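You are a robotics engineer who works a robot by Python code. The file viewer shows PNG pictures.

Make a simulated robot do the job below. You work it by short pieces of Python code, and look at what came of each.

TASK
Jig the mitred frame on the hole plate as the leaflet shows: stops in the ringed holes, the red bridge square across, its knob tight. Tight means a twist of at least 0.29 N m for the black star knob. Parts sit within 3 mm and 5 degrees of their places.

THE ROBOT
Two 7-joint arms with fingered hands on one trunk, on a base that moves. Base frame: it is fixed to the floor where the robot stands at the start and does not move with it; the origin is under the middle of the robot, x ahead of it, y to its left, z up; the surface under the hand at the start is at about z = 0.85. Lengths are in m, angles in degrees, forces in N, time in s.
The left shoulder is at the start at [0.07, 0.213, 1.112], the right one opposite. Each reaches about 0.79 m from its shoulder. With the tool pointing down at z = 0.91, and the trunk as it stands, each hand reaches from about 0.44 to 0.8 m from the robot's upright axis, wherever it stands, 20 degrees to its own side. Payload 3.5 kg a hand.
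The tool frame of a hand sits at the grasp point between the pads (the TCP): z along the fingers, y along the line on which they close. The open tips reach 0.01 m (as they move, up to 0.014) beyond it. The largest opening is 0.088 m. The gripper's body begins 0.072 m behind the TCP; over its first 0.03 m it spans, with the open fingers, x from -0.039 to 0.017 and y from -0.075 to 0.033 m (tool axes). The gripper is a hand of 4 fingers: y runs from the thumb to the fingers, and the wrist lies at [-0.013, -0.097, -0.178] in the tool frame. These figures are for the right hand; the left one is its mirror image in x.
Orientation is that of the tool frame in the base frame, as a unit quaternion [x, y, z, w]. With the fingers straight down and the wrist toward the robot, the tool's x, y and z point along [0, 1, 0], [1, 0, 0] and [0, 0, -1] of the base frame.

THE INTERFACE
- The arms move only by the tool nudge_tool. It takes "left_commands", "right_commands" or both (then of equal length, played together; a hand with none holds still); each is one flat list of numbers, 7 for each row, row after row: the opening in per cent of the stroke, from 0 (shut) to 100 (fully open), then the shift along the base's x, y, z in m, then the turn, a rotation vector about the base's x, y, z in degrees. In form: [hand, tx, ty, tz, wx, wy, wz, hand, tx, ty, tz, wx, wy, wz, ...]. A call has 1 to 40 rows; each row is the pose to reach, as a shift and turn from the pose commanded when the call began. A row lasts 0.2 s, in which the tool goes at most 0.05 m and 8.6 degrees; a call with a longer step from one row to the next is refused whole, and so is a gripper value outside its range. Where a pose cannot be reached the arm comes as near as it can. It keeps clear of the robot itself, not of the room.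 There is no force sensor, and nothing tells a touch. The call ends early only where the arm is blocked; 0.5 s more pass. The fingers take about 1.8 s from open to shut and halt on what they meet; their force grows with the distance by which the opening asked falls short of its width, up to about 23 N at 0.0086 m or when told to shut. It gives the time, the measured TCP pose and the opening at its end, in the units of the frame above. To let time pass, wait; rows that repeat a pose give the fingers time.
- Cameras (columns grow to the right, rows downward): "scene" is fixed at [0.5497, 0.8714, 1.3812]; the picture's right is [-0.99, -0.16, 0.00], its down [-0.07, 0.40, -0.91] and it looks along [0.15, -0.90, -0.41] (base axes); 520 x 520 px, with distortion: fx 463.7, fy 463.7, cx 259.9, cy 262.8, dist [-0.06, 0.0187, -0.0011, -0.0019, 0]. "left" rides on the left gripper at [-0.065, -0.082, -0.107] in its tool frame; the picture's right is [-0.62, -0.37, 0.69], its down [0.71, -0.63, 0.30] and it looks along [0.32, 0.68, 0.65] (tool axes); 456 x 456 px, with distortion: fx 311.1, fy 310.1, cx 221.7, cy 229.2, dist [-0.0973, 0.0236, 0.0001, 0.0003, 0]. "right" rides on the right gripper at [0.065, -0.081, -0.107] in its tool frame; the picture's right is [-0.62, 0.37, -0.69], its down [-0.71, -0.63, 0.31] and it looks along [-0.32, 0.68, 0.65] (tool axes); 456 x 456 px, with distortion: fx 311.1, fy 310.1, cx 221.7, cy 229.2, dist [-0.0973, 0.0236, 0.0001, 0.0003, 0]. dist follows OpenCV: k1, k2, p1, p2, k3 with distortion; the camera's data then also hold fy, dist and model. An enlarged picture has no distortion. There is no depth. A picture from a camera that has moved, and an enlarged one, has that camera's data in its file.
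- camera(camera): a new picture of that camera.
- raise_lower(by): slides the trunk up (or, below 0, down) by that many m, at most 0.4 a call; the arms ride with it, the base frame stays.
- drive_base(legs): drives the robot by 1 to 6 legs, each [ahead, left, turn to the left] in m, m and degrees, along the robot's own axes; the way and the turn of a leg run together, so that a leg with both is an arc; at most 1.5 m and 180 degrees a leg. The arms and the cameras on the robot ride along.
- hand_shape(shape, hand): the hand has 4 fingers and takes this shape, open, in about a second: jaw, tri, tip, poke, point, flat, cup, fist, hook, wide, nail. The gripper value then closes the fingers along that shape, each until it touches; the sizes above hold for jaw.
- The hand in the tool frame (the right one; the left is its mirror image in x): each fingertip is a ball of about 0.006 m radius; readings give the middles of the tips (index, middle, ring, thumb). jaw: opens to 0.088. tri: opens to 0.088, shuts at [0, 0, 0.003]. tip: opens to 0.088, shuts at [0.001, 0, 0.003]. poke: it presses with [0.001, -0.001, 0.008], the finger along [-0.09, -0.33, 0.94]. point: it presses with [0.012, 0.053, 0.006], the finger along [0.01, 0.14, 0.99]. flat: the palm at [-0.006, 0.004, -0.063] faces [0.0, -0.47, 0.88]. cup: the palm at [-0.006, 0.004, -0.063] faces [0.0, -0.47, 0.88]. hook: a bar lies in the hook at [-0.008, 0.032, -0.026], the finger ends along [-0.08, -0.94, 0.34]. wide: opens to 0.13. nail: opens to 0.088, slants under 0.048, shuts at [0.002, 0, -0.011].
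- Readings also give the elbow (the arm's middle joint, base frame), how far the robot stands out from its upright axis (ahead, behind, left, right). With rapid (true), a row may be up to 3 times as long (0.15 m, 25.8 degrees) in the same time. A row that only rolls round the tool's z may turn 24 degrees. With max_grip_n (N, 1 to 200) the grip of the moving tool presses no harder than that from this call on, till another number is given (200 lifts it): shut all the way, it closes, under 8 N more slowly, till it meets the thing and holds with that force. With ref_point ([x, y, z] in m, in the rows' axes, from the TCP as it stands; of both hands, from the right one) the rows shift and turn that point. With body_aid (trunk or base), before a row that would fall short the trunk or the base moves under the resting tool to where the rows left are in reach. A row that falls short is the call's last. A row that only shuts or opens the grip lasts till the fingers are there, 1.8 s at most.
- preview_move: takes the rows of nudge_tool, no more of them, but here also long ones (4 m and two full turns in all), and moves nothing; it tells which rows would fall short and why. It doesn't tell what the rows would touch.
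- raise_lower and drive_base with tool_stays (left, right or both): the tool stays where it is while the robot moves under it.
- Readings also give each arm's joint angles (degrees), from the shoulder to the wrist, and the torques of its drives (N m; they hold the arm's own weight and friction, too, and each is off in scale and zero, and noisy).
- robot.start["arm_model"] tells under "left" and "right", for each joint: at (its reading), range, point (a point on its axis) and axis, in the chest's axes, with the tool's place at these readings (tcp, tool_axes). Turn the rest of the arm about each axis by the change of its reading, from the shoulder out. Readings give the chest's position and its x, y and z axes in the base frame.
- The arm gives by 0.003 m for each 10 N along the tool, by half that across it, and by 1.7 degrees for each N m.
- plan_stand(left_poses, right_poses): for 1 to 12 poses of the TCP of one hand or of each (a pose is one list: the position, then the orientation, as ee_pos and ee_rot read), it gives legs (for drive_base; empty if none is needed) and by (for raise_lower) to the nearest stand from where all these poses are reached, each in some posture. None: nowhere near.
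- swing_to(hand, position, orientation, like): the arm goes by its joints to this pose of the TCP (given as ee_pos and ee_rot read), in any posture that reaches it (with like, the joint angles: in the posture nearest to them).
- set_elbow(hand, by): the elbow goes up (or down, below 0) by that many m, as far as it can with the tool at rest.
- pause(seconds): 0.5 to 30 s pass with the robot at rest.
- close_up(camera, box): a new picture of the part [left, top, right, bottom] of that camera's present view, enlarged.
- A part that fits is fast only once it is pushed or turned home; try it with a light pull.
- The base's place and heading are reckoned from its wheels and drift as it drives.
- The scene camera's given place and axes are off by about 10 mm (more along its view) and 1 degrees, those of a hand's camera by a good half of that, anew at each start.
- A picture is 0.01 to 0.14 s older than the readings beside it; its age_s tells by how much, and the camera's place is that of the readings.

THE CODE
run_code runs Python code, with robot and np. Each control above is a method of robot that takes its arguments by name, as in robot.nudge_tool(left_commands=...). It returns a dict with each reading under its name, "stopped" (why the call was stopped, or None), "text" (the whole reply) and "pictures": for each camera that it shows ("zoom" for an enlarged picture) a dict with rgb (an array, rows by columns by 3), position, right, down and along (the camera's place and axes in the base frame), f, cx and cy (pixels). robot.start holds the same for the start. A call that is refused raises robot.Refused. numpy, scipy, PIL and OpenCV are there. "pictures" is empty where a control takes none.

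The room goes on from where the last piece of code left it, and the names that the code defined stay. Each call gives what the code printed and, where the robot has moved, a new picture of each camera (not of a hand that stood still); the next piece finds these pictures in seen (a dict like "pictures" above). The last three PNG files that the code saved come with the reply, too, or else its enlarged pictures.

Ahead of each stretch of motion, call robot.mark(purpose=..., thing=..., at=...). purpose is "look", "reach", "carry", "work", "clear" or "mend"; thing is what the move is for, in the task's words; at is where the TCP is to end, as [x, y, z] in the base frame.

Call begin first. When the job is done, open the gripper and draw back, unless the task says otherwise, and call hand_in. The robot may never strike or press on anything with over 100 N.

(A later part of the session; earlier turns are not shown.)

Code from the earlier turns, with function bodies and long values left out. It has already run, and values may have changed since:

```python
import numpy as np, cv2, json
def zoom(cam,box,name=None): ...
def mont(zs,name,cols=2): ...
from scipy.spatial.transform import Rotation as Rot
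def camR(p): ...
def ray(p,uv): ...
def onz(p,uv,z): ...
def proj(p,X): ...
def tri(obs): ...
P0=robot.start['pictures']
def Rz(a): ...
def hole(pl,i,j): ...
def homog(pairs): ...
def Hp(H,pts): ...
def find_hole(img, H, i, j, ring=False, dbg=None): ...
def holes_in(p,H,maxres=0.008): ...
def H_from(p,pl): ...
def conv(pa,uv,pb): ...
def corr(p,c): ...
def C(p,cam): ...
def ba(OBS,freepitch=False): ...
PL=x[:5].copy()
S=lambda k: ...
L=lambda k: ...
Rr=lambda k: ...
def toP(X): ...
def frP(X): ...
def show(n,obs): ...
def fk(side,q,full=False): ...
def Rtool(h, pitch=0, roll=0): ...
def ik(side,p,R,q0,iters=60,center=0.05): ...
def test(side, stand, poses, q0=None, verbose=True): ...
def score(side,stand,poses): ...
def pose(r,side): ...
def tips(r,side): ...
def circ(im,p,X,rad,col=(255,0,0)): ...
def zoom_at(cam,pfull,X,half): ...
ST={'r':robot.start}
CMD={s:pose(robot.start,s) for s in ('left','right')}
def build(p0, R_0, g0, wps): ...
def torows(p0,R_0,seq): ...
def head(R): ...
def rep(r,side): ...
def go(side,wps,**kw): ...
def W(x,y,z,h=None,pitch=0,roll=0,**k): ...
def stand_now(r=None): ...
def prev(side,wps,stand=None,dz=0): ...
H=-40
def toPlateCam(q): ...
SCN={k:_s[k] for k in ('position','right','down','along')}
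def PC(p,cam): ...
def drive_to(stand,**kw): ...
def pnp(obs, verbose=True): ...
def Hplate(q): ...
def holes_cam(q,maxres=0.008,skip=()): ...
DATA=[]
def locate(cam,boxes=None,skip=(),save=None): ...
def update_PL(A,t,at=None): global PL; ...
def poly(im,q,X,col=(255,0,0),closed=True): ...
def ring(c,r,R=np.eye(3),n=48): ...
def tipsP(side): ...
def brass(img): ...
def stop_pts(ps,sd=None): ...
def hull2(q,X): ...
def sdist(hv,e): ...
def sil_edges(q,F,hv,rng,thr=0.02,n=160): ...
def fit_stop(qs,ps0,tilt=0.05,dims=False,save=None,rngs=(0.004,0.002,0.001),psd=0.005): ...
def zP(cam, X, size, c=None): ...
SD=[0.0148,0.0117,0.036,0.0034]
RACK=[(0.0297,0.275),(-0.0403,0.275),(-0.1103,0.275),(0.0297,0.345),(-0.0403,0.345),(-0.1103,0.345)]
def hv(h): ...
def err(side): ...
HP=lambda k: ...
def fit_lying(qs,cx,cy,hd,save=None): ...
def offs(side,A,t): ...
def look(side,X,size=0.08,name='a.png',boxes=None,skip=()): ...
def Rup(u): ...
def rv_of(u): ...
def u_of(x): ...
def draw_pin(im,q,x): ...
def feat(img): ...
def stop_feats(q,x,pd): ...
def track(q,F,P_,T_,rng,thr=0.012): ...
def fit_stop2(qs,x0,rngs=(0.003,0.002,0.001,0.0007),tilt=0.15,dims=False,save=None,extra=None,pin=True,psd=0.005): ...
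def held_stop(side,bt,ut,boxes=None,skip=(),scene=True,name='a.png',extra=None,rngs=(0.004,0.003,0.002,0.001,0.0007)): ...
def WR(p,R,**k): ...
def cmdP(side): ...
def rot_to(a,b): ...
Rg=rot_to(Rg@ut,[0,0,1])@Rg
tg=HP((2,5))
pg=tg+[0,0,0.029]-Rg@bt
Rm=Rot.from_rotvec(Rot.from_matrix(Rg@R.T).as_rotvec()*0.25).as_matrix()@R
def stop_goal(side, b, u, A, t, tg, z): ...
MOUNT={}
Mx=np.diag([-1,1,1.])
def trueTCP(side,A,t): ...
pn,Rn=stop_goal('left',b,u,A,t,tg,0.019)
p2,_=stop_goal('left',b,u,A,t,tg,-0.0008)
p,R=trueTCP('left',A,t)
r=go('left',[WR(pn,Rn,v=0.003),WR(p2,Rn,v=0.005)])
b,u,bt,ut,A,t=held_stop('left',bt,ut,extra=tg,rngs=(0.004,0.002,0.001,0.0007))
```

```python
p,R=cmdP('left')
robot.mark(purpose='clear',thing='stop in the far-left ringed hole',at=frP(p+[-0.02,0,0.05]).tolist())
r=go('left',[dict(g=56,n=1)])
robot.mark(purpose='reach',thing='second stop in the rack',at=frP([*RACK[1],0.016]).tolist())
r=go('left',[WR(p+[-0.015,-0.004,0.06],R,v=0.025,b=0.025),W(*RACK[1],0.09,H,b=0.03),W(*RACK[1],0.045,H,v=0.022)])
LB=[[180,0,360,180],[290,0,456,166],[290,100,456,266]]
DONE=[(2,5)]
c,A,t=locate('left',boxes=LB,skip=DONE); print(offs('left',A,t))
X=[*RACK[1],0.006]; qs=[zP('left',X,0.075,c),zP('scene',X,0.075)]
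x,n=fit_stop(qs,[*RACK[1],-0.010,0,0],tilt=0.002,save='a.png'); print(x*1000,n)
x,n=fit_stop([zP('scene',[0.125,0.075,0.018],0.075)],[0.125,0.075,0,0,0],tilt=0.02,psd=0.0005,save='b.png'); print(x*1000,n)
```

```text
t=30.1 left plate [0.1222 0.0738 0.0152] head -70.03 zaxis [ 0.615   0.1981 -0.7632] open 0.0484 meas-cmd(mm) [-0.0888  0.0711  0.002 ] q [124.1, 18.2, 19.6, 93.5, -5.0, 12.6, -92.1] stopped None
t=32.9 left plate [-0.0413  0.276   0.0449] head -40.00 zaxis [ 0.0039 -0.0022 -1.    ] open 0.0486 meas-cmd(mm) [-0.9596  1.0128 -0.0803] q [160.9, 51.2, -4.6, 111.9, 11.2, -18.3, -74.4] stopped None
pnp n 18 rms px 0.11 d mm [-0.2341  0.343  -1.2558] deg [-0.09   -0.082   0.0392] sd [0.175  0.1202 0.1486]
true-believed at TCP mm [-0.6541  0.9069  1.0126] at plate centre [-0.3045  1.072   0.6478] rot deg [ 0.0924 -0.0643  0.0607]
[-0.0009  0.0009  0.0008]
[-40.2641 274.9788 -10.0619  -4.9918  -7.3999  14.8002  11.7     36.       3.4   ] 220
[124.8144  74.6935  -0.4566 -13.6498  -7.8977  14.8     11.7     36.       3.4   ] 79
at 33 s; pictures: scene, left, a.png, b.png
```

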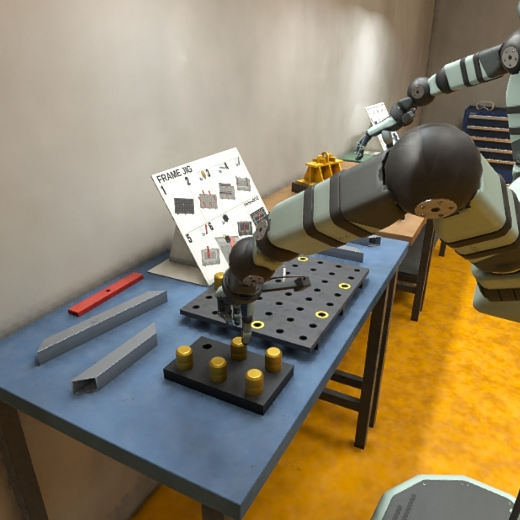

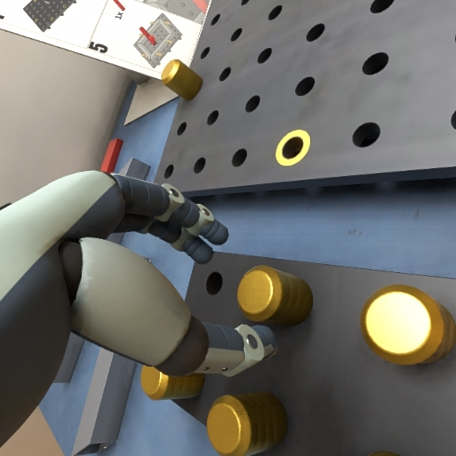

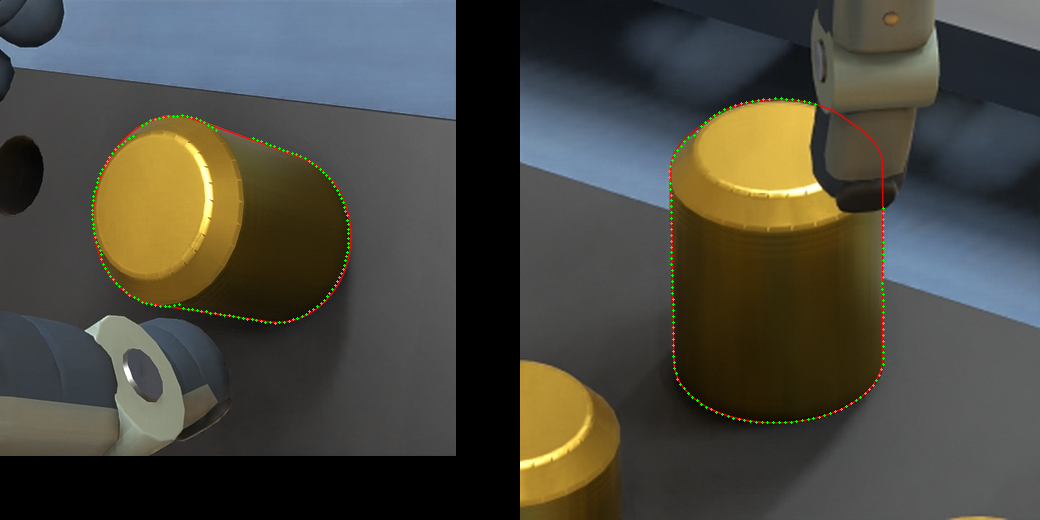

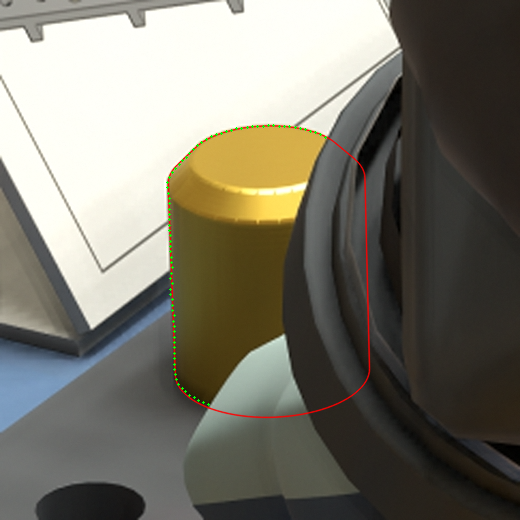

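```python
def grip_stop(k,A,t):
    g=np.array([*RACK[k],0.015])-offs('left',A,t)*0.8
    go('left',[W(g[0],g[1],0.035,H,v=0.012),W(*g,H,v=0.012)])
    r=go('left',[dict(g=0,n=1)],max_grip_n=8); print(r['left_fingertips']); return g
g=grip_stop(1,A,t)
bt=np.array([0,0,0.025]); ut=np.array([0,0,-1.])
robot.mark(purpose='carry',thing='stop to the right ringed hole',at=frP(HP((7,3))+[0,0,0.025]).tolist())
r=go('left',[W(*(g+[0,0,0.024]),v=0.008)]); print(r['left_fingertips'])
b,u,bt,ut,A,t=held_stop('left',bt,ut,boxes=LB,skip=DONE,rngs=(0.003,0.002,0.001,0.0007))
r=robot.pause(seconds=1.0); ST['r']=r; print(r['left_fingertips'])
b,u,bt,ut,A,t=held_stop('left',bt,ut,boxes=LB,skip=DONE,rngs=(0.002,0.001,0.0007),name='b.png')
```

```text
t=33.9 left plate [-0.0395  0.2749  0.0148] head -40.14 zaxis [ 0.0011 -0.0017 -1.    ] open 0.0486 meas-cmd(mm) [0.0803 0.6038 0.4217] q [155.2, 52.5, -3.8, 111.3, 8.8, -14.9, -76.2] stopped None
t=35.4 left plate [-0.0391  0.2752  0.0147] head -40.00 zaxis [ 0.0028 -0.0005 -1.    ] open 0.0248 meas-cmd(mm) [0.523  0.8567 0.3217] q [155.2, 52.5, -3.7, 111.2, 8.7, -14.9, -76.2] stopped None
[[-0.0071, 0.0155, 0.0031], [0.0085, 0.0152, 0.0027], [0.0209, -0.0056, -0.0471], [-0.0002, -0.0208, 0.0019]]
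t=36.4 left plate [-0.0397  0.2753  0.0381] head -40.00 zaxis [ 0.0011 -0.0017 -1.    ] open 0.0218 meas-cmd(mm) [-0.141   0.9517 -0.2783] q [159.7, 51.1, -4.7, 111.7, 10.3, -17.6, -74.6] stopped None
[[-0.0071, 0.0155, 0.0031], [0.0084, 0.0167, 0.0035], [0.021, -0.0049, -0.0543], [0.0, -0.02, 0.0039]]
pnp n 16 rms px 0.12 d mm [ 0.1718 -0.2301 -0.3631] deg [-0.0227  0.1097 -0.0968] sd [0.1714 0.1225 0.1456]
true-believed at TCP mm [-0.6244 -0.2296 -0.0371] at plate centre [-0.487  -0.2113  0.1307] rot deg [-0.0584  0.1278  0.0469]
n 39 base [-40.1814 275.4792  14.519 ] axis [-0.0012  0.0012  1.    ] pin tip [-40.1579 275.4546  -5.481 ] | tool: b [-0.0045  0.0056 24.994 ] u [ 0.0002 -0.0002 -0.9999]
[[-0.0071, 0.0155, 0.0031], [0.0084, 0.0167, 0.0035], [0.0211, -0.0038, -0.0552], [0.0, -0.02, 0.0039]]
pnp n 16 rms px 0.11 d mm [-0.0662 -0.1779 -0.6817] deg [-0.0117  0.153  -0.1094] sd [0.1717 0.1224 0.145 ]
true-believed at TCP mm [-0.776  -0.1145  0.2474] at plate centre [-0.7214 -0.1323  0.4957] rot deg [-0.0763  0.1689  0.0347]
n 180 base [-41.8594 274.8425  12.8852] axis [0.0339 0.006  0.9994] pin tip [-42.5377 274.7225  -7.1029] | tool: b [-1.7436 -0.9809 26.8496] u [ 0.0257  0.0237 -0.9993]
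at 37 s; pictures: scene, left, a.png, b.png
```

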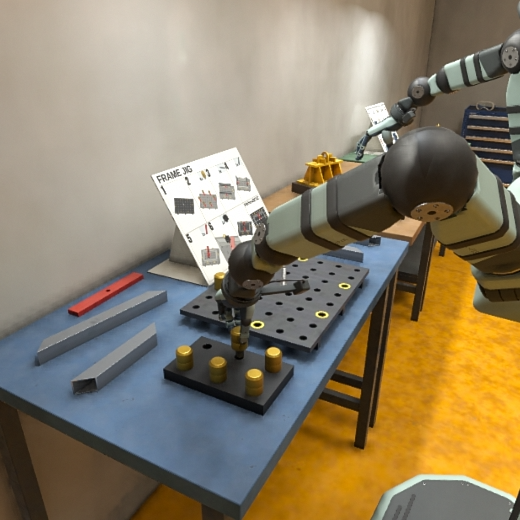

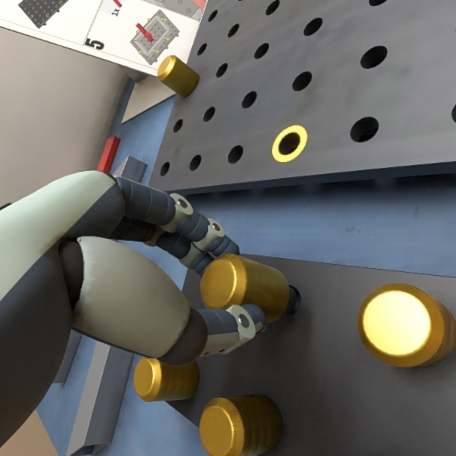

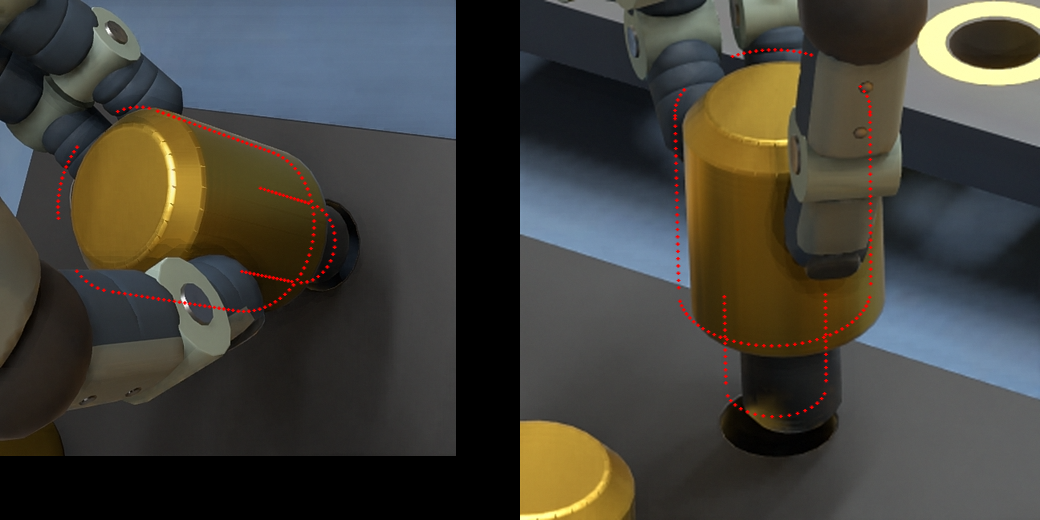

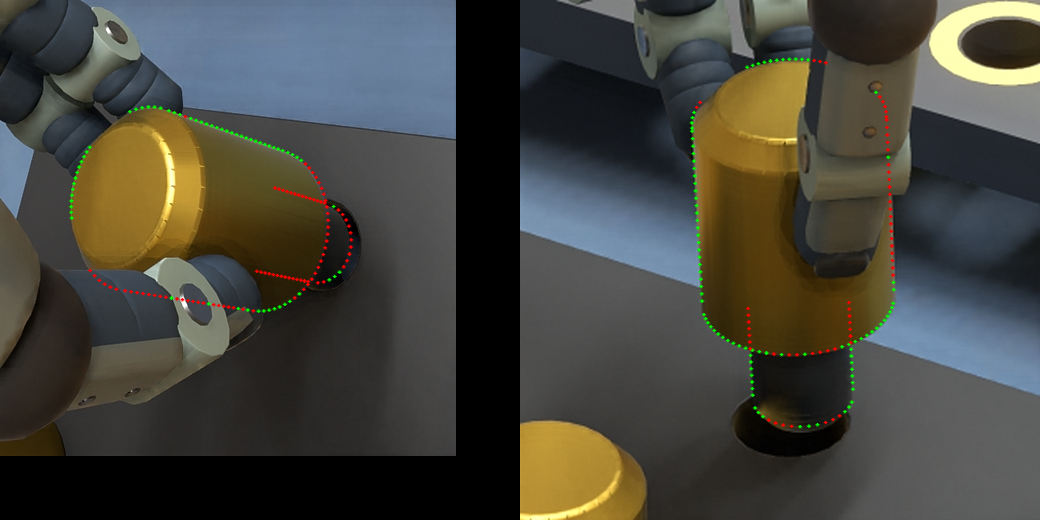

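```python
_sf=stop_feats
def stop_feats(q,x,pd):
    r,rt,h,ch=SD; u=u_of(x); b=np.array(x[:3]); v=q['position']-b; hz=v@u; e1=v-hz*u; d=np.linalg.norm(e1); e1/=d; e2=np.cross(u,e1)
    P_=[];T_=[];K_=[]
    def arc(rad,z,a0,a1,n,k):
        a=np.linspace(a0,a1,n)[:,None]; P_.append(b+z*u+rad*(np.cos(a)*e1+np.sin(a)*e2)); T_.append(-np.sin(a)*e1+np.cos(a)*e2); K_.extend([k]*n)
    def lines(rad,z0,z1,n,k):
        a=np.arccos(rad/d)
        for s_ in (1,-1):
            z=np.linspace(z0,z1,n)[:,None]; P_.append(b+z*u+rad*(np.cos(a)*e1+s_*np.sin(a)*e2)); T_.append(np.tile(u,(n,1))); K_.extend([k]*n)
    lines(r,0.001,h-ch-0.001,24,0); arc(r,0,-1.4,1.4,36,0)
    lines(pd[0],-pd[1]+0.001,-0.001,14,1); arc(pd[0],-pd[1],-1.3,1.3,16,2)
    arc(r,h-ch,1.5,2.1,8,0); arc(r,h-ch,-2.1,-1.5,8,0); arc(rt,h,2.5,2*np.pi-2.5,16,0)
    return np.concatenate(P_),np.concatenate(T_),np.array(K_)
def carry_stop(key,bt,ut,zc=0.115,h=H,gap=0.026,v=0.04):
    tg=HP(key); Rg=Rtool(h); Rg=rot_to(Rg@ut,[0,0,1])@Rg
    pg=tg+[0,0,gap]-Rg@bt-OFF.get(key,np.zeros(3)); p,R=cmdP('left')
    w=[] if p[2]>0.037 else [WR([p[0],p[1],0.04],R,v=0.009)]
    r=go('left',w+[WR([p[0],p[1],zc],R,v=0.028,b=0.035),WR([pg[0],pg[1],zc],Rg,v=v,b=0.035),WR(pg+[0,0,0.012],Rg,v=0.022),WR(pg,Rg,v=0.012)]); print(r['left_fingertips'])
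    return tg
OFF={(7,3):np.array([0.003,0.001,0])}
tg=carry_stop((7,3),bt,ut)
b,u,bt,ut,A,t=held_stop('left',bt,ut,skip=DONE,extra=tg); print(offs('left',A,t))
```

```text
t=42.0 left plate [ 0.0213 -0.1741  0.0519] head -40.02 zaxis [ 0.0338  0.0036 -0.9994] open 0.0233 meas-cmd(mm) [-1.6484  1.3278 -0.9815] q [126.9, -12.0, 39.2, 77.7, 19.6, -10.5, -20.8] stopped None
[[-0.0081, 0.0159, 0.0028], [0.008, 0.0142, 0.0044], [0.0211, -0.0038, -0.0552], [0.0003, -0.0205, 0.0016]]
pnp n 7 rms px 0.14 d mm [-2.6795 -1.0608  0.6156] deg [-0.1001  0.2504 -0.1466] sd [0.36   0.268  0.1868]
true-believed at TCP mm [ 1.7188 -0.4255  1.2918] at plate centre [ 1.1758 -0.5053  1.2535] rot deg [-0.0491  0.2889  0.0915]
n 186 base [  22.5501 -175.6948   26.2545] axis [0.0306 0.0142 0.9994] pin tip [  21.9373 -175.978     6.2659] | tool: b [-2.2241 -1.4427 27.0867] u [ 0.052   0.0342 -0.9981]
[0.0014 0.0004 0.0005]
at 42 s; pictures: scene, left, a.png
```

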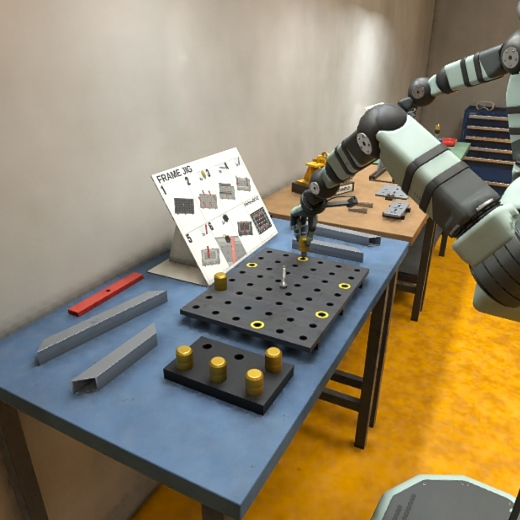

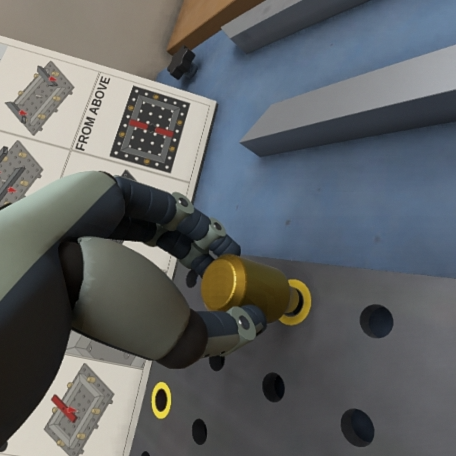

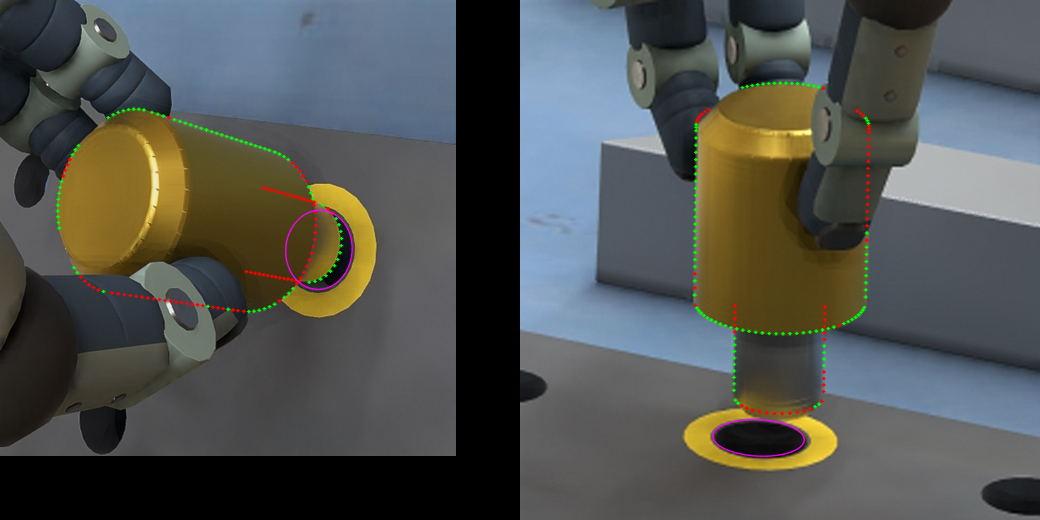

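```python
pn,Rn=stop_goal('left',b,u,A,t,tg,0.0215)
r=go('left',[WR(pn,Rn,v=0.004)])
b,u,bt,ut,A,t=held_stop('left',bt,ut,skip=DONE,extra=tg,rngs=(0.002,0.001,0.0007)); print(offs('left',A,t))
```

```text
t=42.9 left plate [ 0.0242 -0.1736  0.0461] head -40.04 zaxis [ 0.0697  0.0184 -0.9974] open 0.0233 meas-cmd(mm) [-0.3876  1.5549 -2.0747] q [127.0, -12.9, 38.6, 78.6, 20.0, -8.0, -20.9] stopped None
pnp n 5 rms px 0.11 d mm [-5.4356 -0.8427  0.9621] deg [-0.2665  0.4874 -0.0776] sd [0.3495 0.5927 0.407 ]
true-believed at TCP mm [3.2324 0.6251 2.5955] at plate centre [2.4761 0.6675 3.1497] rot deg [0.1039 0.5403 0.109 ]
n 199 base [  25.1725 -173.7505   21.9119] axis [-0.0029  0.0012  1.    ] pin tip [  25.2308 -173.7752    1.912 ] | tool: b [-2.656  -1.7899 26.5363] u [ 0.0538  0.029  -0.9983]
[0.0021 0.0017 0.0004]
at 43 s; pictures: scene, left, a.png
```

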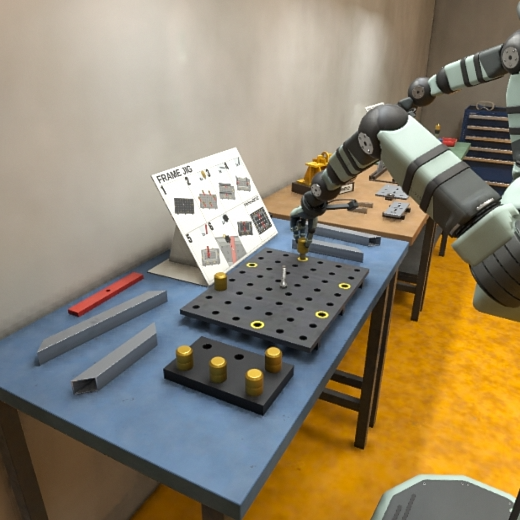

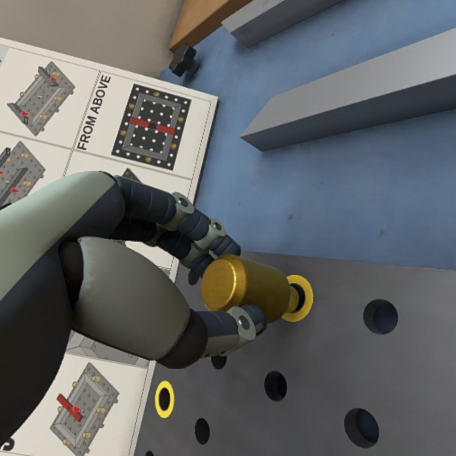

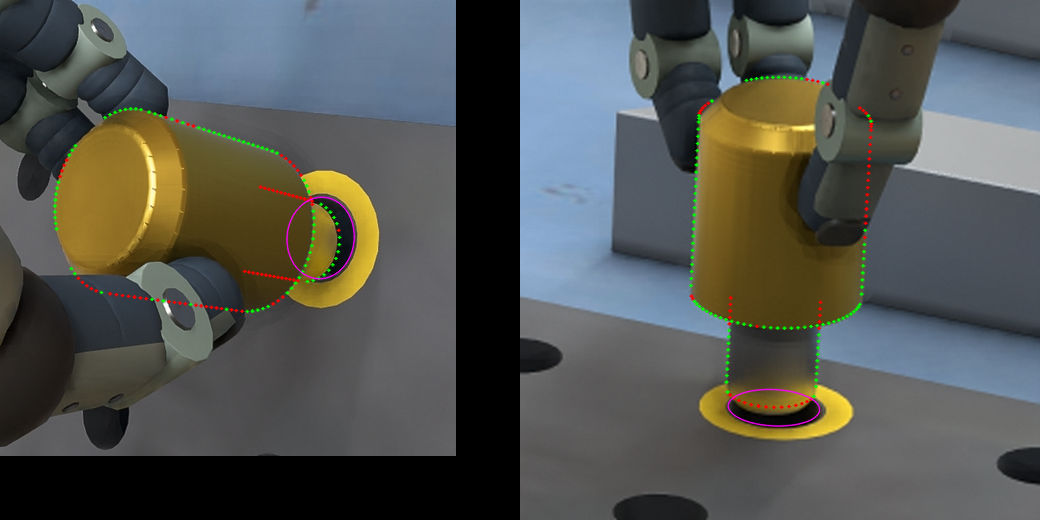

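```python
def insert_stop(key,b,u,A,t):
    tg=HP(key)
    pn,Rn=stop_goal('left',b,u,A,t,tg,0.0205); p1,_=stop_goal('left',b,u,A,t,tg,0.016); p2,_=stop_goal('left',b,u,A,t,tg,-0.001)
    r=go('left',[WR(pn,Rn,v=0.004,n=1),WR(p1,Rn,v=0.0046),WR(p2,Rn,v=0.006)])
    c,A,t=locate('left',skip=DONE+[key]); X=tg+[0,0,0.018]
    qs=[zP('left',X,0.075,c),zP('scene',X,0.075)]
    x,n=fit_stop2(qs,[*tg,0,0],pin=False,save='a.png',rngs=(0.002,0.001,0.0007),tilt=0.03); print('seat',x[:3]*1000,u_of(x),n,'offs',offs('left',A,t))
    return x
x=insert_stop((7,3),b,u,A,t)
```

```text
t=44.1 left plate [ 0.0248 -0.1762  0.0242] head -40.18 zaxis [ 0.0669  0.0188 -0.9976] open 0.0233 meas-cmd(mm) [ 0.3705  0.2126 -1.0587] q [124.2, -13.9, 37.5, 77.7, 19.4, -6.0, -21.0] stopped None
pnp n 6 rms px 0.15 d mm [-3.2356 -0.5657  0.7156] deg [-0.1281 -0.0611 -0.1572] sd [0.3527 0.2019 0.2394]
true-believed at TCP mm [2.6359 0.3888 2.1124] at plate centre [1.9906 0.269  1.9812] rot deg [-0.039  -0.0037  0.2082]
seat [  24.9566 -175.2393    0.085 ] [0.0162 0.0074 0.9998] 137 offs [0.0026 0.0017 0.0023]
at 44 s; pictures: scene, left, a.png
```

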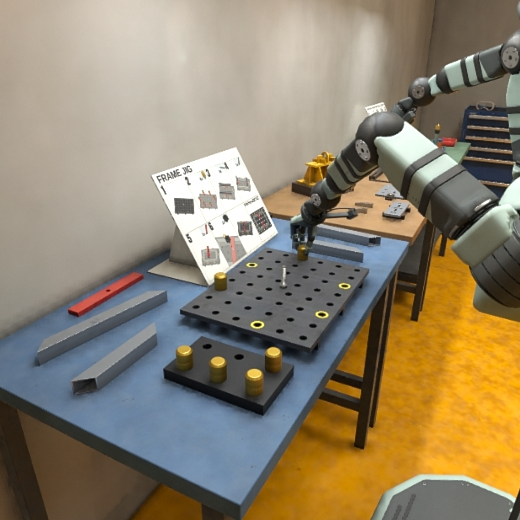

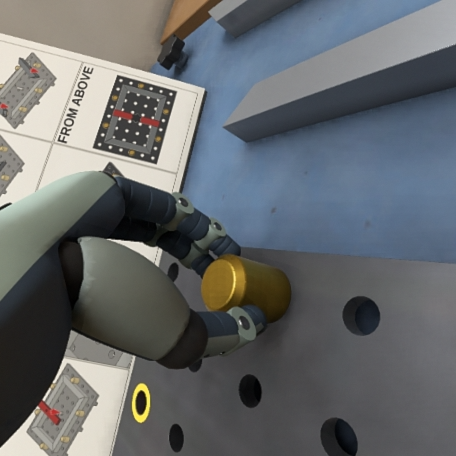

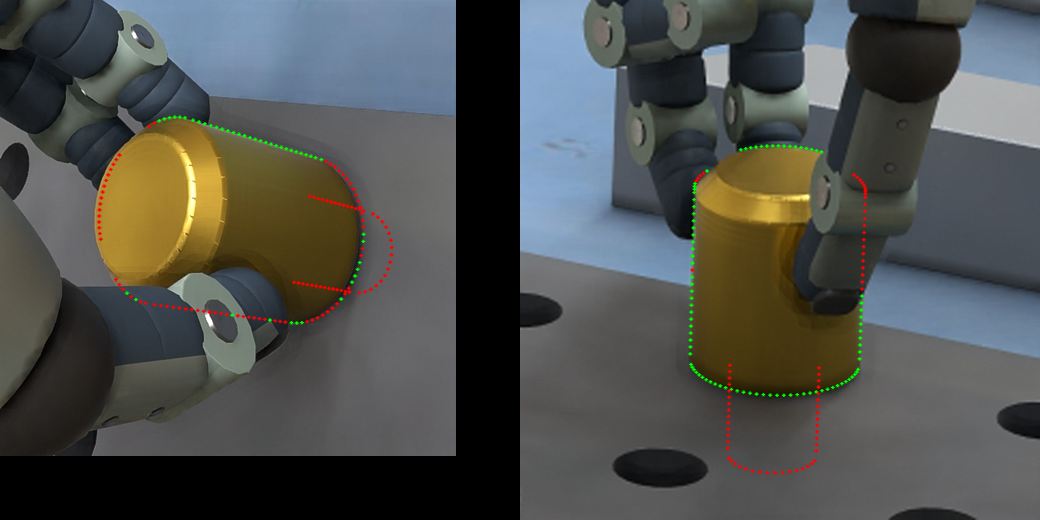

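```python
DONE.append((7,3))
def fetch_stop(k,name,zc=0.085,o=np.array([-0.0003,0.0008,0.0005])):
    p,R=cmdP('left'); g=np.array([*RACK[k],0.014])-o
    w=[WR([p[0],p[1],zc],R,v=0.03,b=0.025),W(g[0],g[1],zc,H,v=0.048,b=0.03),W(g[0],g[1],0.036,H,v=0.025),W(*g,H,v=0.012)]
    o_=robot.preview_move(left_commands=torows(*CMD['left'],build(*CMD['left'],56,w))); 
    if 'every row is in reach' not in o_['text']: print(o_['text']); raise RuntimeError('reach')
    robot.mark(purpose='clear',thing='stop just placed',at=frP([p[0],p[1],zc]).tolist())
    go('left',[dict(g=56,n=1)])
    robot.mark(purpose='reach',thing=name,at=frP(g).tolist())
    go('left',w)
    r=go('left',[dict(g=0,n=1)],max_grip_n=8); print(r['left_fingertips'])
    c,A,t=locate('left',boxes=LB,skip=DONE); X=[*RACK[k],0.008]
    qs=[zP('left',X,0.075,c),zP('scene',X,0.075)]
    x,n=fit_stop2(qs,[*RACK[k],-0.01,0,0],pin=False,save='a.png',rngs=(0.002,0.001,0.0007),tilt=0.03)
    p,R=trueTCP('left',A,t); bt=R.T@(x[:3]-p); ut=R.T@u_of(x); print(x[:3],n,'tool',bt*1000,ut,'offs',offs('left',A,t)); return bt,ut
bt,ut=fetch_stop(3,'third stop in the rack')
```

```text
t=45.7 left plate [ 0.0253 -0.1764  0.0244] head -39.93 zaxis [ 0.0686  0.0201 -0.9974] open 0.0485 meas-cmd(mm) [ 0.8765 -0.0405 -0.8587] q [124.1, -14.0, 37.4, 77.5, 19.4, -6.1, -21.1] stopped None
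t=50.1 left plate [0.0295 0.3456 0.0125] head -40.25 zaxis [ 0.005  -0.0038 -1.    ] open 0.0485 meas-cmd(mm) [-0.5366  1.4314 -0.9803] q [140.0, 49.1, -1.5, 85.1, -2.1, -31.5, -74.6] stopped None
t=52.0 left plate [0.0294 0.3448 0.0137] head -40.25 zaxis [ 0.005  -0.0038 -1.    ] open 0.0248 meas-cmd(mm) [-0.5684  0.5776  0.2197] q [140.2, 49.1, -1.5, 85.3, -2.0, -31.4, -74.6] stopped None
[[-0.0072, 0.0167, 0.0028], [0.0069, 0.0178, 0.003], [0.0212, -0.006, -0.0507], [0.0006, -0.0202, 0.0022]]
pnp n 5 rms px 0.03 d mm [-0.5505  0.0114 -2.4827] deg [ 0.0405  0.0263 -0.0708] sd [0.6823 0.6155 0.4744]
true-believed at TCP mm [-1.4691  0.461   1.9412] at plate centre [-1.3994  0.4151  2.4409] rot deg [-0.0801  0.0286  0.0106]
[ 0.0285  0.3456 -0.0101] 149 tool [-0.2954 -0.1952 24.8971] [-0.      0.0023 -1.0001] offs [-0.0012  0.0016  0.0013]
at 52 s; pictures: scene, left, a.png
```

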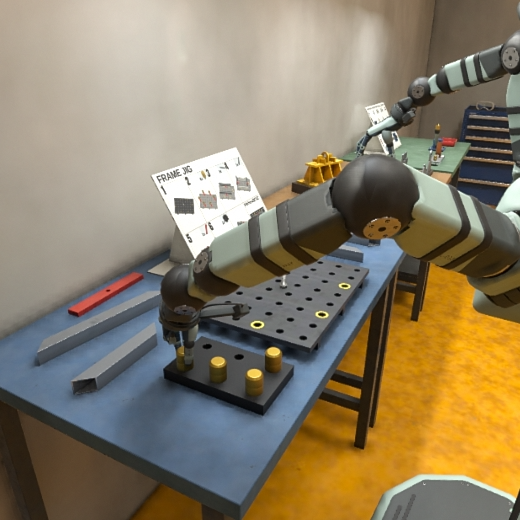

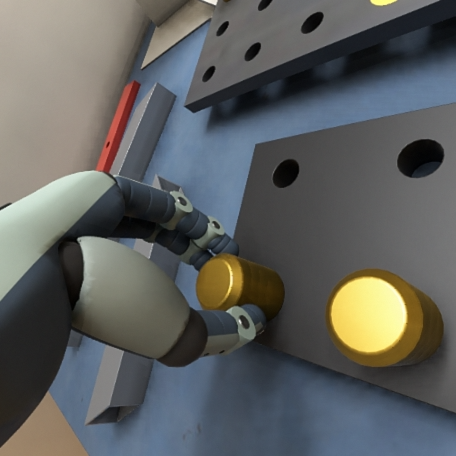

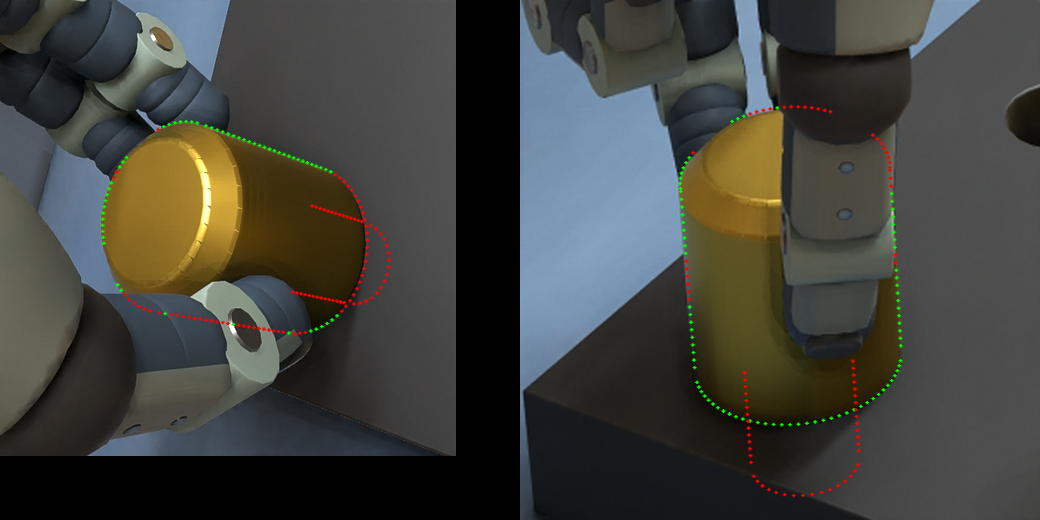

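```python
key=(5,5); OFF[key]=np.array([0.0012,0.001,0.0])
robot.mark(purpose='carry',thing='stop to the far-right ringed hole',at=frP(HP(key)+[0,0,0.025]).tolist())
tg=carry_stop(key,bt+[0,0,0.0015],np.array([0,0,-1.]),zc=0.105,gap=0.025)
b,u,bt,ut,A,t=held_stop('left',bt+[-0.001,-0.001,0.0015],np.array([0.02,0.02,-1]),skip=DONE,extra=tg); print(offs('left',A,t))
```

```text
t=57.0 left plate [ 0.124  -0.0742  0.0524] head -40.25 zaxis [ 0.0017  0.0011 -1.    ] open 0.0231 meas-cmd(mm) [-0.1482  1.6869  1.0227] q [117.9, -2.8, 28.9, 59.1, 9.8, -25.6, -32.9] stopped None
[[-0.0065, 0.0165, 0.0047], [0.007, 0.0162, 0.0027], [0.0206, -0.0033, -0.0553], [0.0006, -0.0202, 0.0022]]
pnp n 8 rms px 0.13 d mm [-1.473  -0.4375  0.2899] deg [-0.0324  0.0913 -0.0386] sd [0.431  0.3884 0.1676]
true-believed at TCP mm [ 1.0425 -0.1     0.7767] at plate centre [ 0.908  -0.1486  0.9755] rot deg [-0.0086  0.1018  0.0208]
n 200 base [126.1938 -71.6394  27.7599] axis [-0.0035 -0.0267  0.9996] pin tip [126.2637 -71.1056   7.7671] | tool: b [ 1.2337 -0.8592 25.6682] u [-0.024   0.0141 -0.9996]
[0.0019 0.0028 0.002 ]
at 57 s; pictures: scene, left, a.png
```

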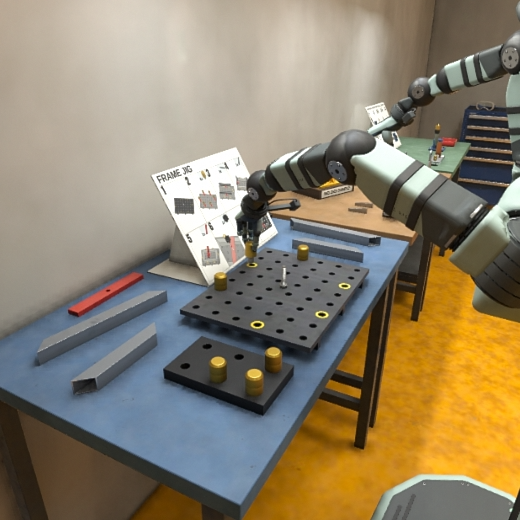

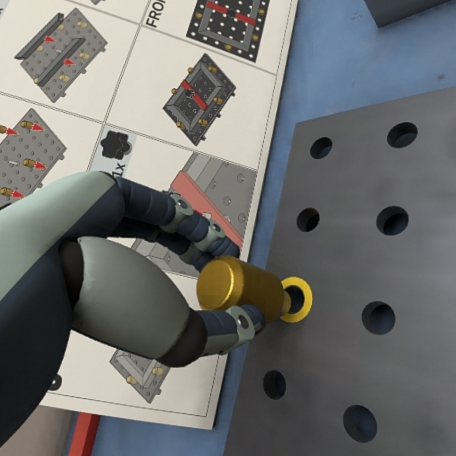

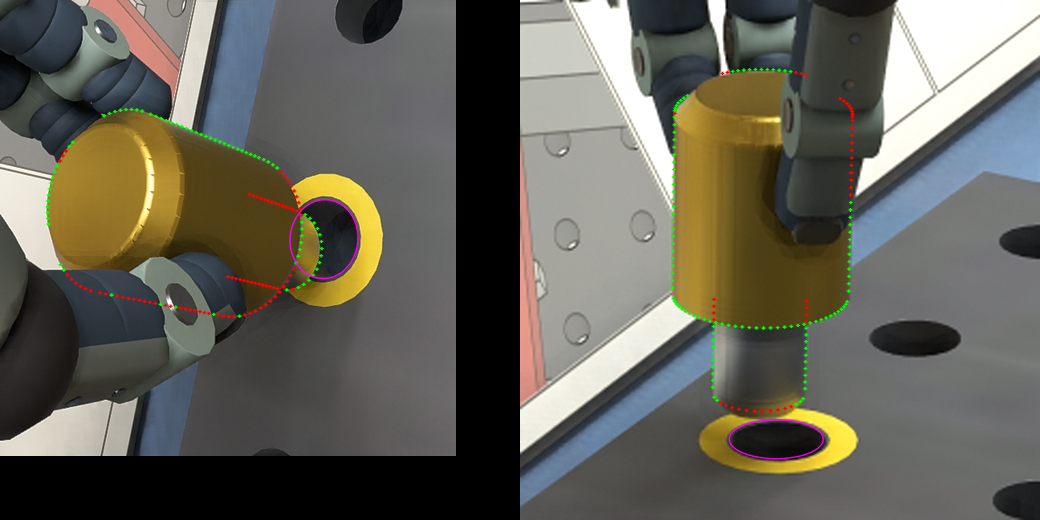

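```python
def finish_stop(key,b,u,bt,ut,A,t):
    tg=HP(key)
    if np.linalg.norm((b-0.02*u-tg)[:2])>0.0015 or b[2]>0.026:
        pn,Rn=stop_goal('left',b,u,A,t,tg,0.022); go('left',[WR(pn,Rn,v=0.005)])
        b,u,bt,ut,A,t=held_stop('left',bt,ut,skip=DONE,extra=tg,rngs=(0.002,0.001,0.0007),name='b.png'); print(offs('left',A,t))
    if np.linalg.norm((b-0.02*u-tg)[:2])>0.002 or u[2]<0.999: print('not lined up'); return None
    return insert_stop(key,b,u,A,t)
x=finish_stop(key,b,u,bt,ut,A,t)
```

```text
t=57.8 left plate [ 0.1226 -0.0776  0.0463] head -40.24 zaxis [ 0.0007 -0.0261 -0.9997] open 0.0232 meas-cmd(mm) [-0.4363  0.9469  0.652 ] q [117.3, -2.1, 29.4, 60.0, 8.9, -24.3, -32.6] stopped None
pnp n 7 rms px 0.16 d mm [-2.8218  0.9885  0.5963] deg [-0.082   0.0916 -0.1719] sd [0.4883 0.3827 0.1708]
true-believed at TCP mm [2.0906 1.6364 0.9652] at plate centre [1.7822 1.2778 1.1749] rot deg [-0.0712  0.1418  0.1396]
n 195 base [124.9951 -75.0609  21.5813] axis [-0.0052 -0.0146  0.9999] pin tip [125.0995 -74.7697   1.5837] | tool: b [ 1.4014 -0.8058 25.9135] u [-0.0365  0.0192 -0.9992]
[0.0018 0.0026 0.0019]
t=59.1 left plate [ 0.1219 -0.077   0.0237] head -40.10 zaxis [-0.0053 -0.035  -0.9994] open 0.0226 meas-cmd(mm) [-1.3038  1.1092  0.6219] q [114.4, -2.0, 29.1, 59.4, 7.7, -22.4, -32.9] stopped None
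pnp n 5 rms px 0.05 d mm [-3.2231  0.1347 -1.478 ] deg [-0.0634  0.1048 -0.077 ] sd [0.3944 0.6618 0.3042]
true-believed at TCP mm [0.8991 1.3355 2.8627] at plate centre [0.7734 1.2078 3.1323] rot deg [-0.0152  0.1313  0.0589]
seat [125.4995 -75.5409   0.7862] [-0.0107 -0.0107  0.9999] 147 offs [0.0018 0.0017 0.0037]
at 59 s; pictures: scene, left, b.png, a.png
```

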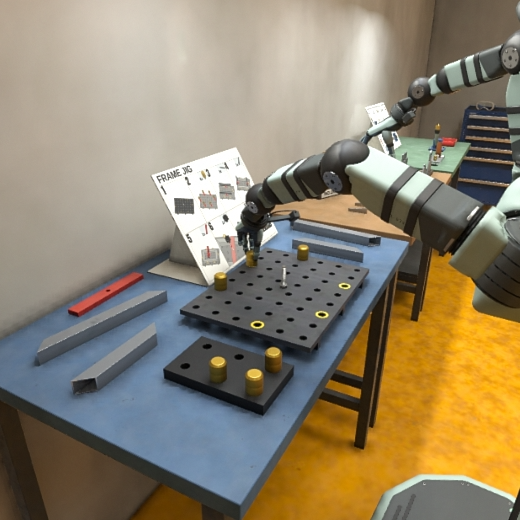

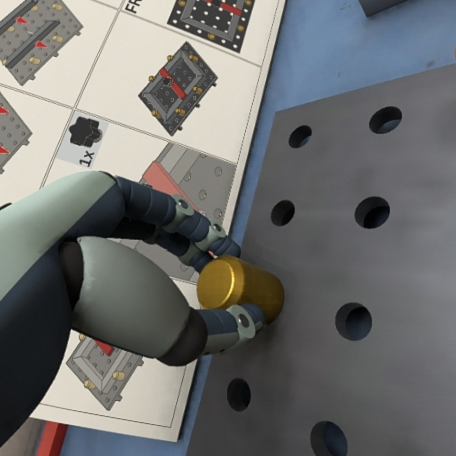

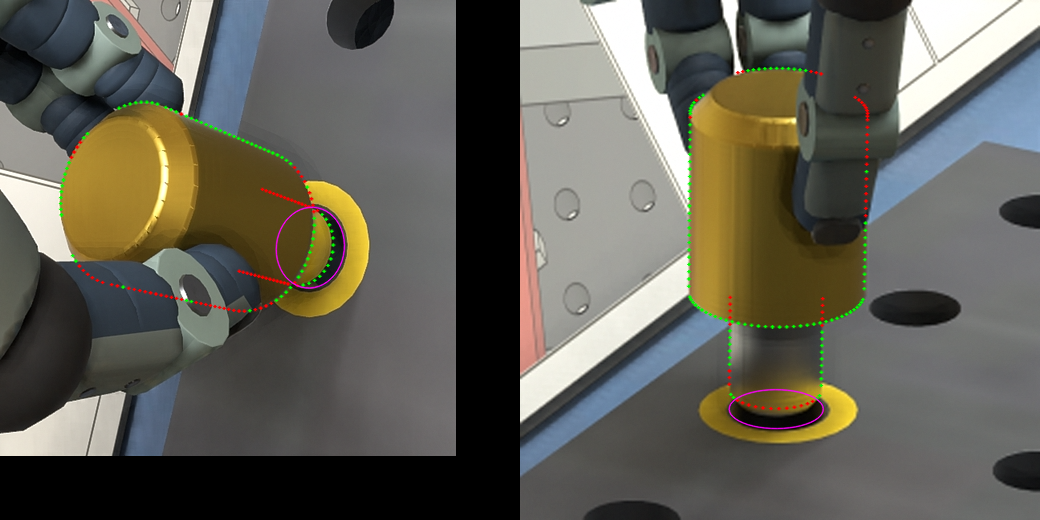

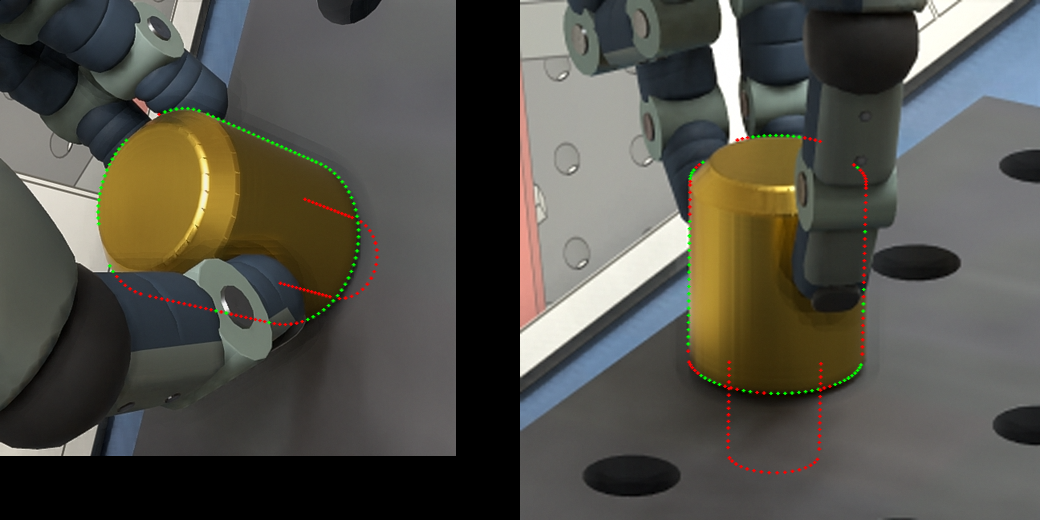

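```python
DONE.append((5,5))
bt,ut=fetch_stop(4,'fourth stop in the rack',o=np.array([-0.0006,0.001,0.0005]))
def check_seat(key,name=None):
    X=HP(key); x,n=fit_stop([zP('scene',X+[0,0,0.018],0.075)],[*X,0,0],tilt=0.01,psd=0.003,save=name); q=SCN['position']
    d=x[:3]-q; k=np.linalg.norm((X-q)[:2])/np.linalg.norm(d[:2]); print(key,'base (on ray)',(q+d*k-X)*1000,'tilt',x[3:5],n)
for k in DONE: check_seat(k)
```

```text
t=60.6 left plate [ 0.1232 -0.0781  0.0243] head -40.10 zaxis [-0.0053 -0.035  -0.9994] open 0.0491 meas-cmd(mm) [-0.0075  0.0653  1.2219] q [114.3, -2.0, 29.1, 59.3, 7.7, -22.4, -32.9] stopped None
t=64.9 left plate [-0.0402  0.345   0.0129] head -40.00 zaxis [ 0.0056 -0.0011 -1.    ] open 0.0491 meas-cmd(mm) [-0.5017  0.9818 -0.5803] q [158.9, 54.4, -14.1, 102.5, 4.2, -24.9, -81.9] stopped None
t=66.4 left plate [-0.0401  0.3446  0.0129] head -40.00 zaxis [ 0.0039 -0.0022 -1.    ] open 0.0229 meas-cmd(mm) [-0.3753  0.6023 -0.5803] q [158.9, 54.4, -14.1, 102.5, 4.2, -24.9, -81.9] stopped None
[[-0.0077, 0.0153, 0.0039], [0.007, 0.0168, 0.0035], [0.0208, -0.0064, -0.0472], [-0.0003, -0.0225, 0.0018]]
pnp n 5 rms px 0.09 d mm [-1.5807  0.5748 -2.0147] deg [-0.0033 -0.0741 -0.0424] sd [0.5688 0.4618 0.5133]
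true-believed at TCP mm [-0.2835  1.3541  2.3477] at plate centre [-0.001   1.4243  2.5523] rot deg [-0.0267 -0.0622  0.0522]
[-0.0413  0.3461 -0.0102] 174 tool [ 0.4945 -1.5726 24.5433] [-0.0021 -0.0019 -1.0001] offs [-0.0008  0.0007  0.0009]
(2, 5) base (on ray) [-0.2919 -0.1898 -0.4133] tilt [-0.0096 -0.0038] 50
(7, 3) base (on ray) [0. 0. 0.] tilt [0. 0.] 9
(5, 5) base (on ray) [-0.9022 -0.4944 -0.1766] tilt [-0.0438  0.005 ] 26
at 66 s; pictures: scene, left, a.png
```

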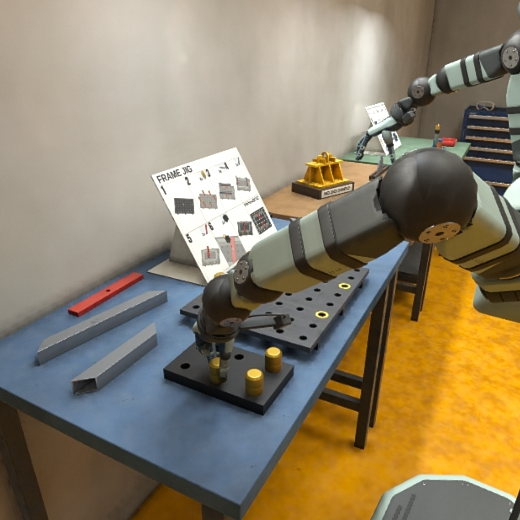

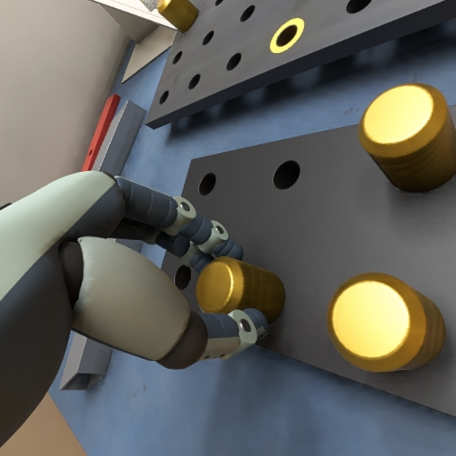

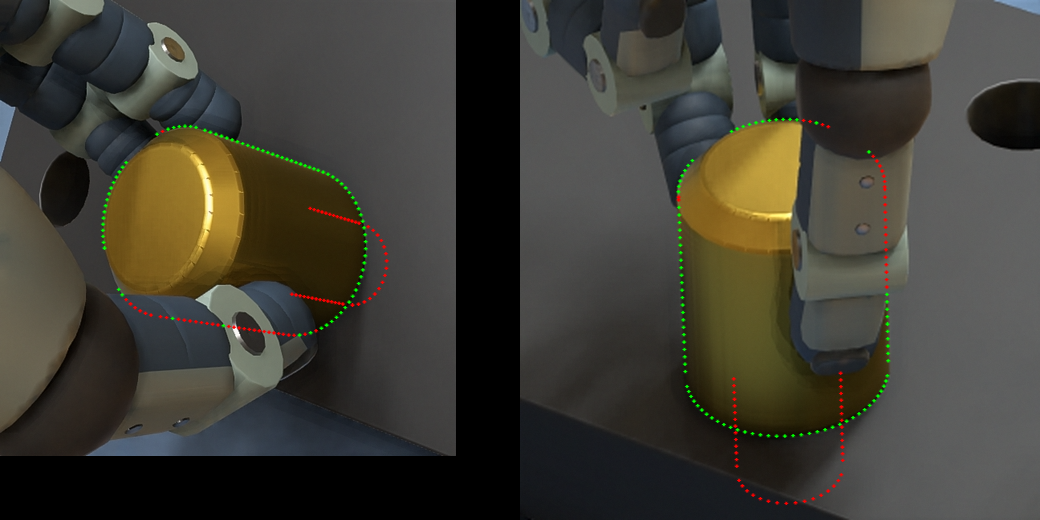

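```python
key=(5,0); OFF[key]=np.array([0.001,0.002,0.001])
robot.mark(purpose='carry',thing='stop to the near-right ringed hole',at=frP(HP(key)+[0,0,0.025]).tolist())
tg=carry_stop(key,bt+[0,0,0.001],np.array([0,0,-1.]),zc=0.095,gap=0.024)
b,u,bt,ut,A,t=held_stop('left',bt+[0,0,0.001],np.array([0.0,0.02,-1]),skip=DONE,extra=tg); print(offs('left',A,t))
for k in DONE: check_seat(k)
for k in (2,5):
    X=np.array([*RACK[k],-0.010]); x,n=fit_stop([zP('scene',X+[0,0,0.018],0.075)],[*X,0,0],tilt=0.002,psd=0.003); q=SCN['position']; d=x[:3]-q; print(k,(q+d*(X[2]-q[2])/d[2]-X)*1000,n)
```

```text
t=71.5 left plate [-0.1286 -0.0772  0.0489] head -40.00 zaxis [ 0.0028 -0.0005 -1.    ] open 0.0218 meas-cmd(mm) [-3.4989  1.1942  0.3764] q [150.3, -4.3, 36.1, 125.9, 10.7, 10.6, -7.3] stopped None
[[-0.0068, 0.0137, 0.0034], [0.0084, 0.0161, 0.0037], [0.0214, -0.0042, -0.0548], [0.0004, -0.0208, 0.0015]]
pnp n 19 rms px 0.08 d mm [-2.5728 -0.2189  1.037 ] deg [ 0.0326  0.1315 -0.0048] sd [0.1523 0.1547 0.0864]
true-believed at TCP mm [2.2807 0.0498 0.9831] at plate centre [ 2.2531 -0.1153  0.6936] rot deg [-0.0295  0.1188 -0.0583]
n 186 base [-126.1042  -75.5266   25.7225] axis [0.0364 0.0236 0.9991] pin tip [-126.8332  -75.9978    5.7414] | tool: b [ 0.5345 -1.7755 25.0703] u [ 0.0432  0.0151 -0.9986]
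[-0.      0.0013  0.0023]
(2, 5) base (on ray) [-0.2037 -0.1325 -0.1639] tilt [0.0052 0.0029] 159
(7, 3) base (on ray) [-0.0476 -0.0191 -0.1476] tilt [-0.004  -0.0052] 155
(5, 5) base (on ray) [-0.2368 -0.1299 -0.4205] tilt [0.022  0.0127] 137
2 [-0.0112  0.0895 -0.    ] 156
5 [ 0.2637 -0.4653 -0.    ] 153
at 71 s; pictures: scene, left, a.png
```

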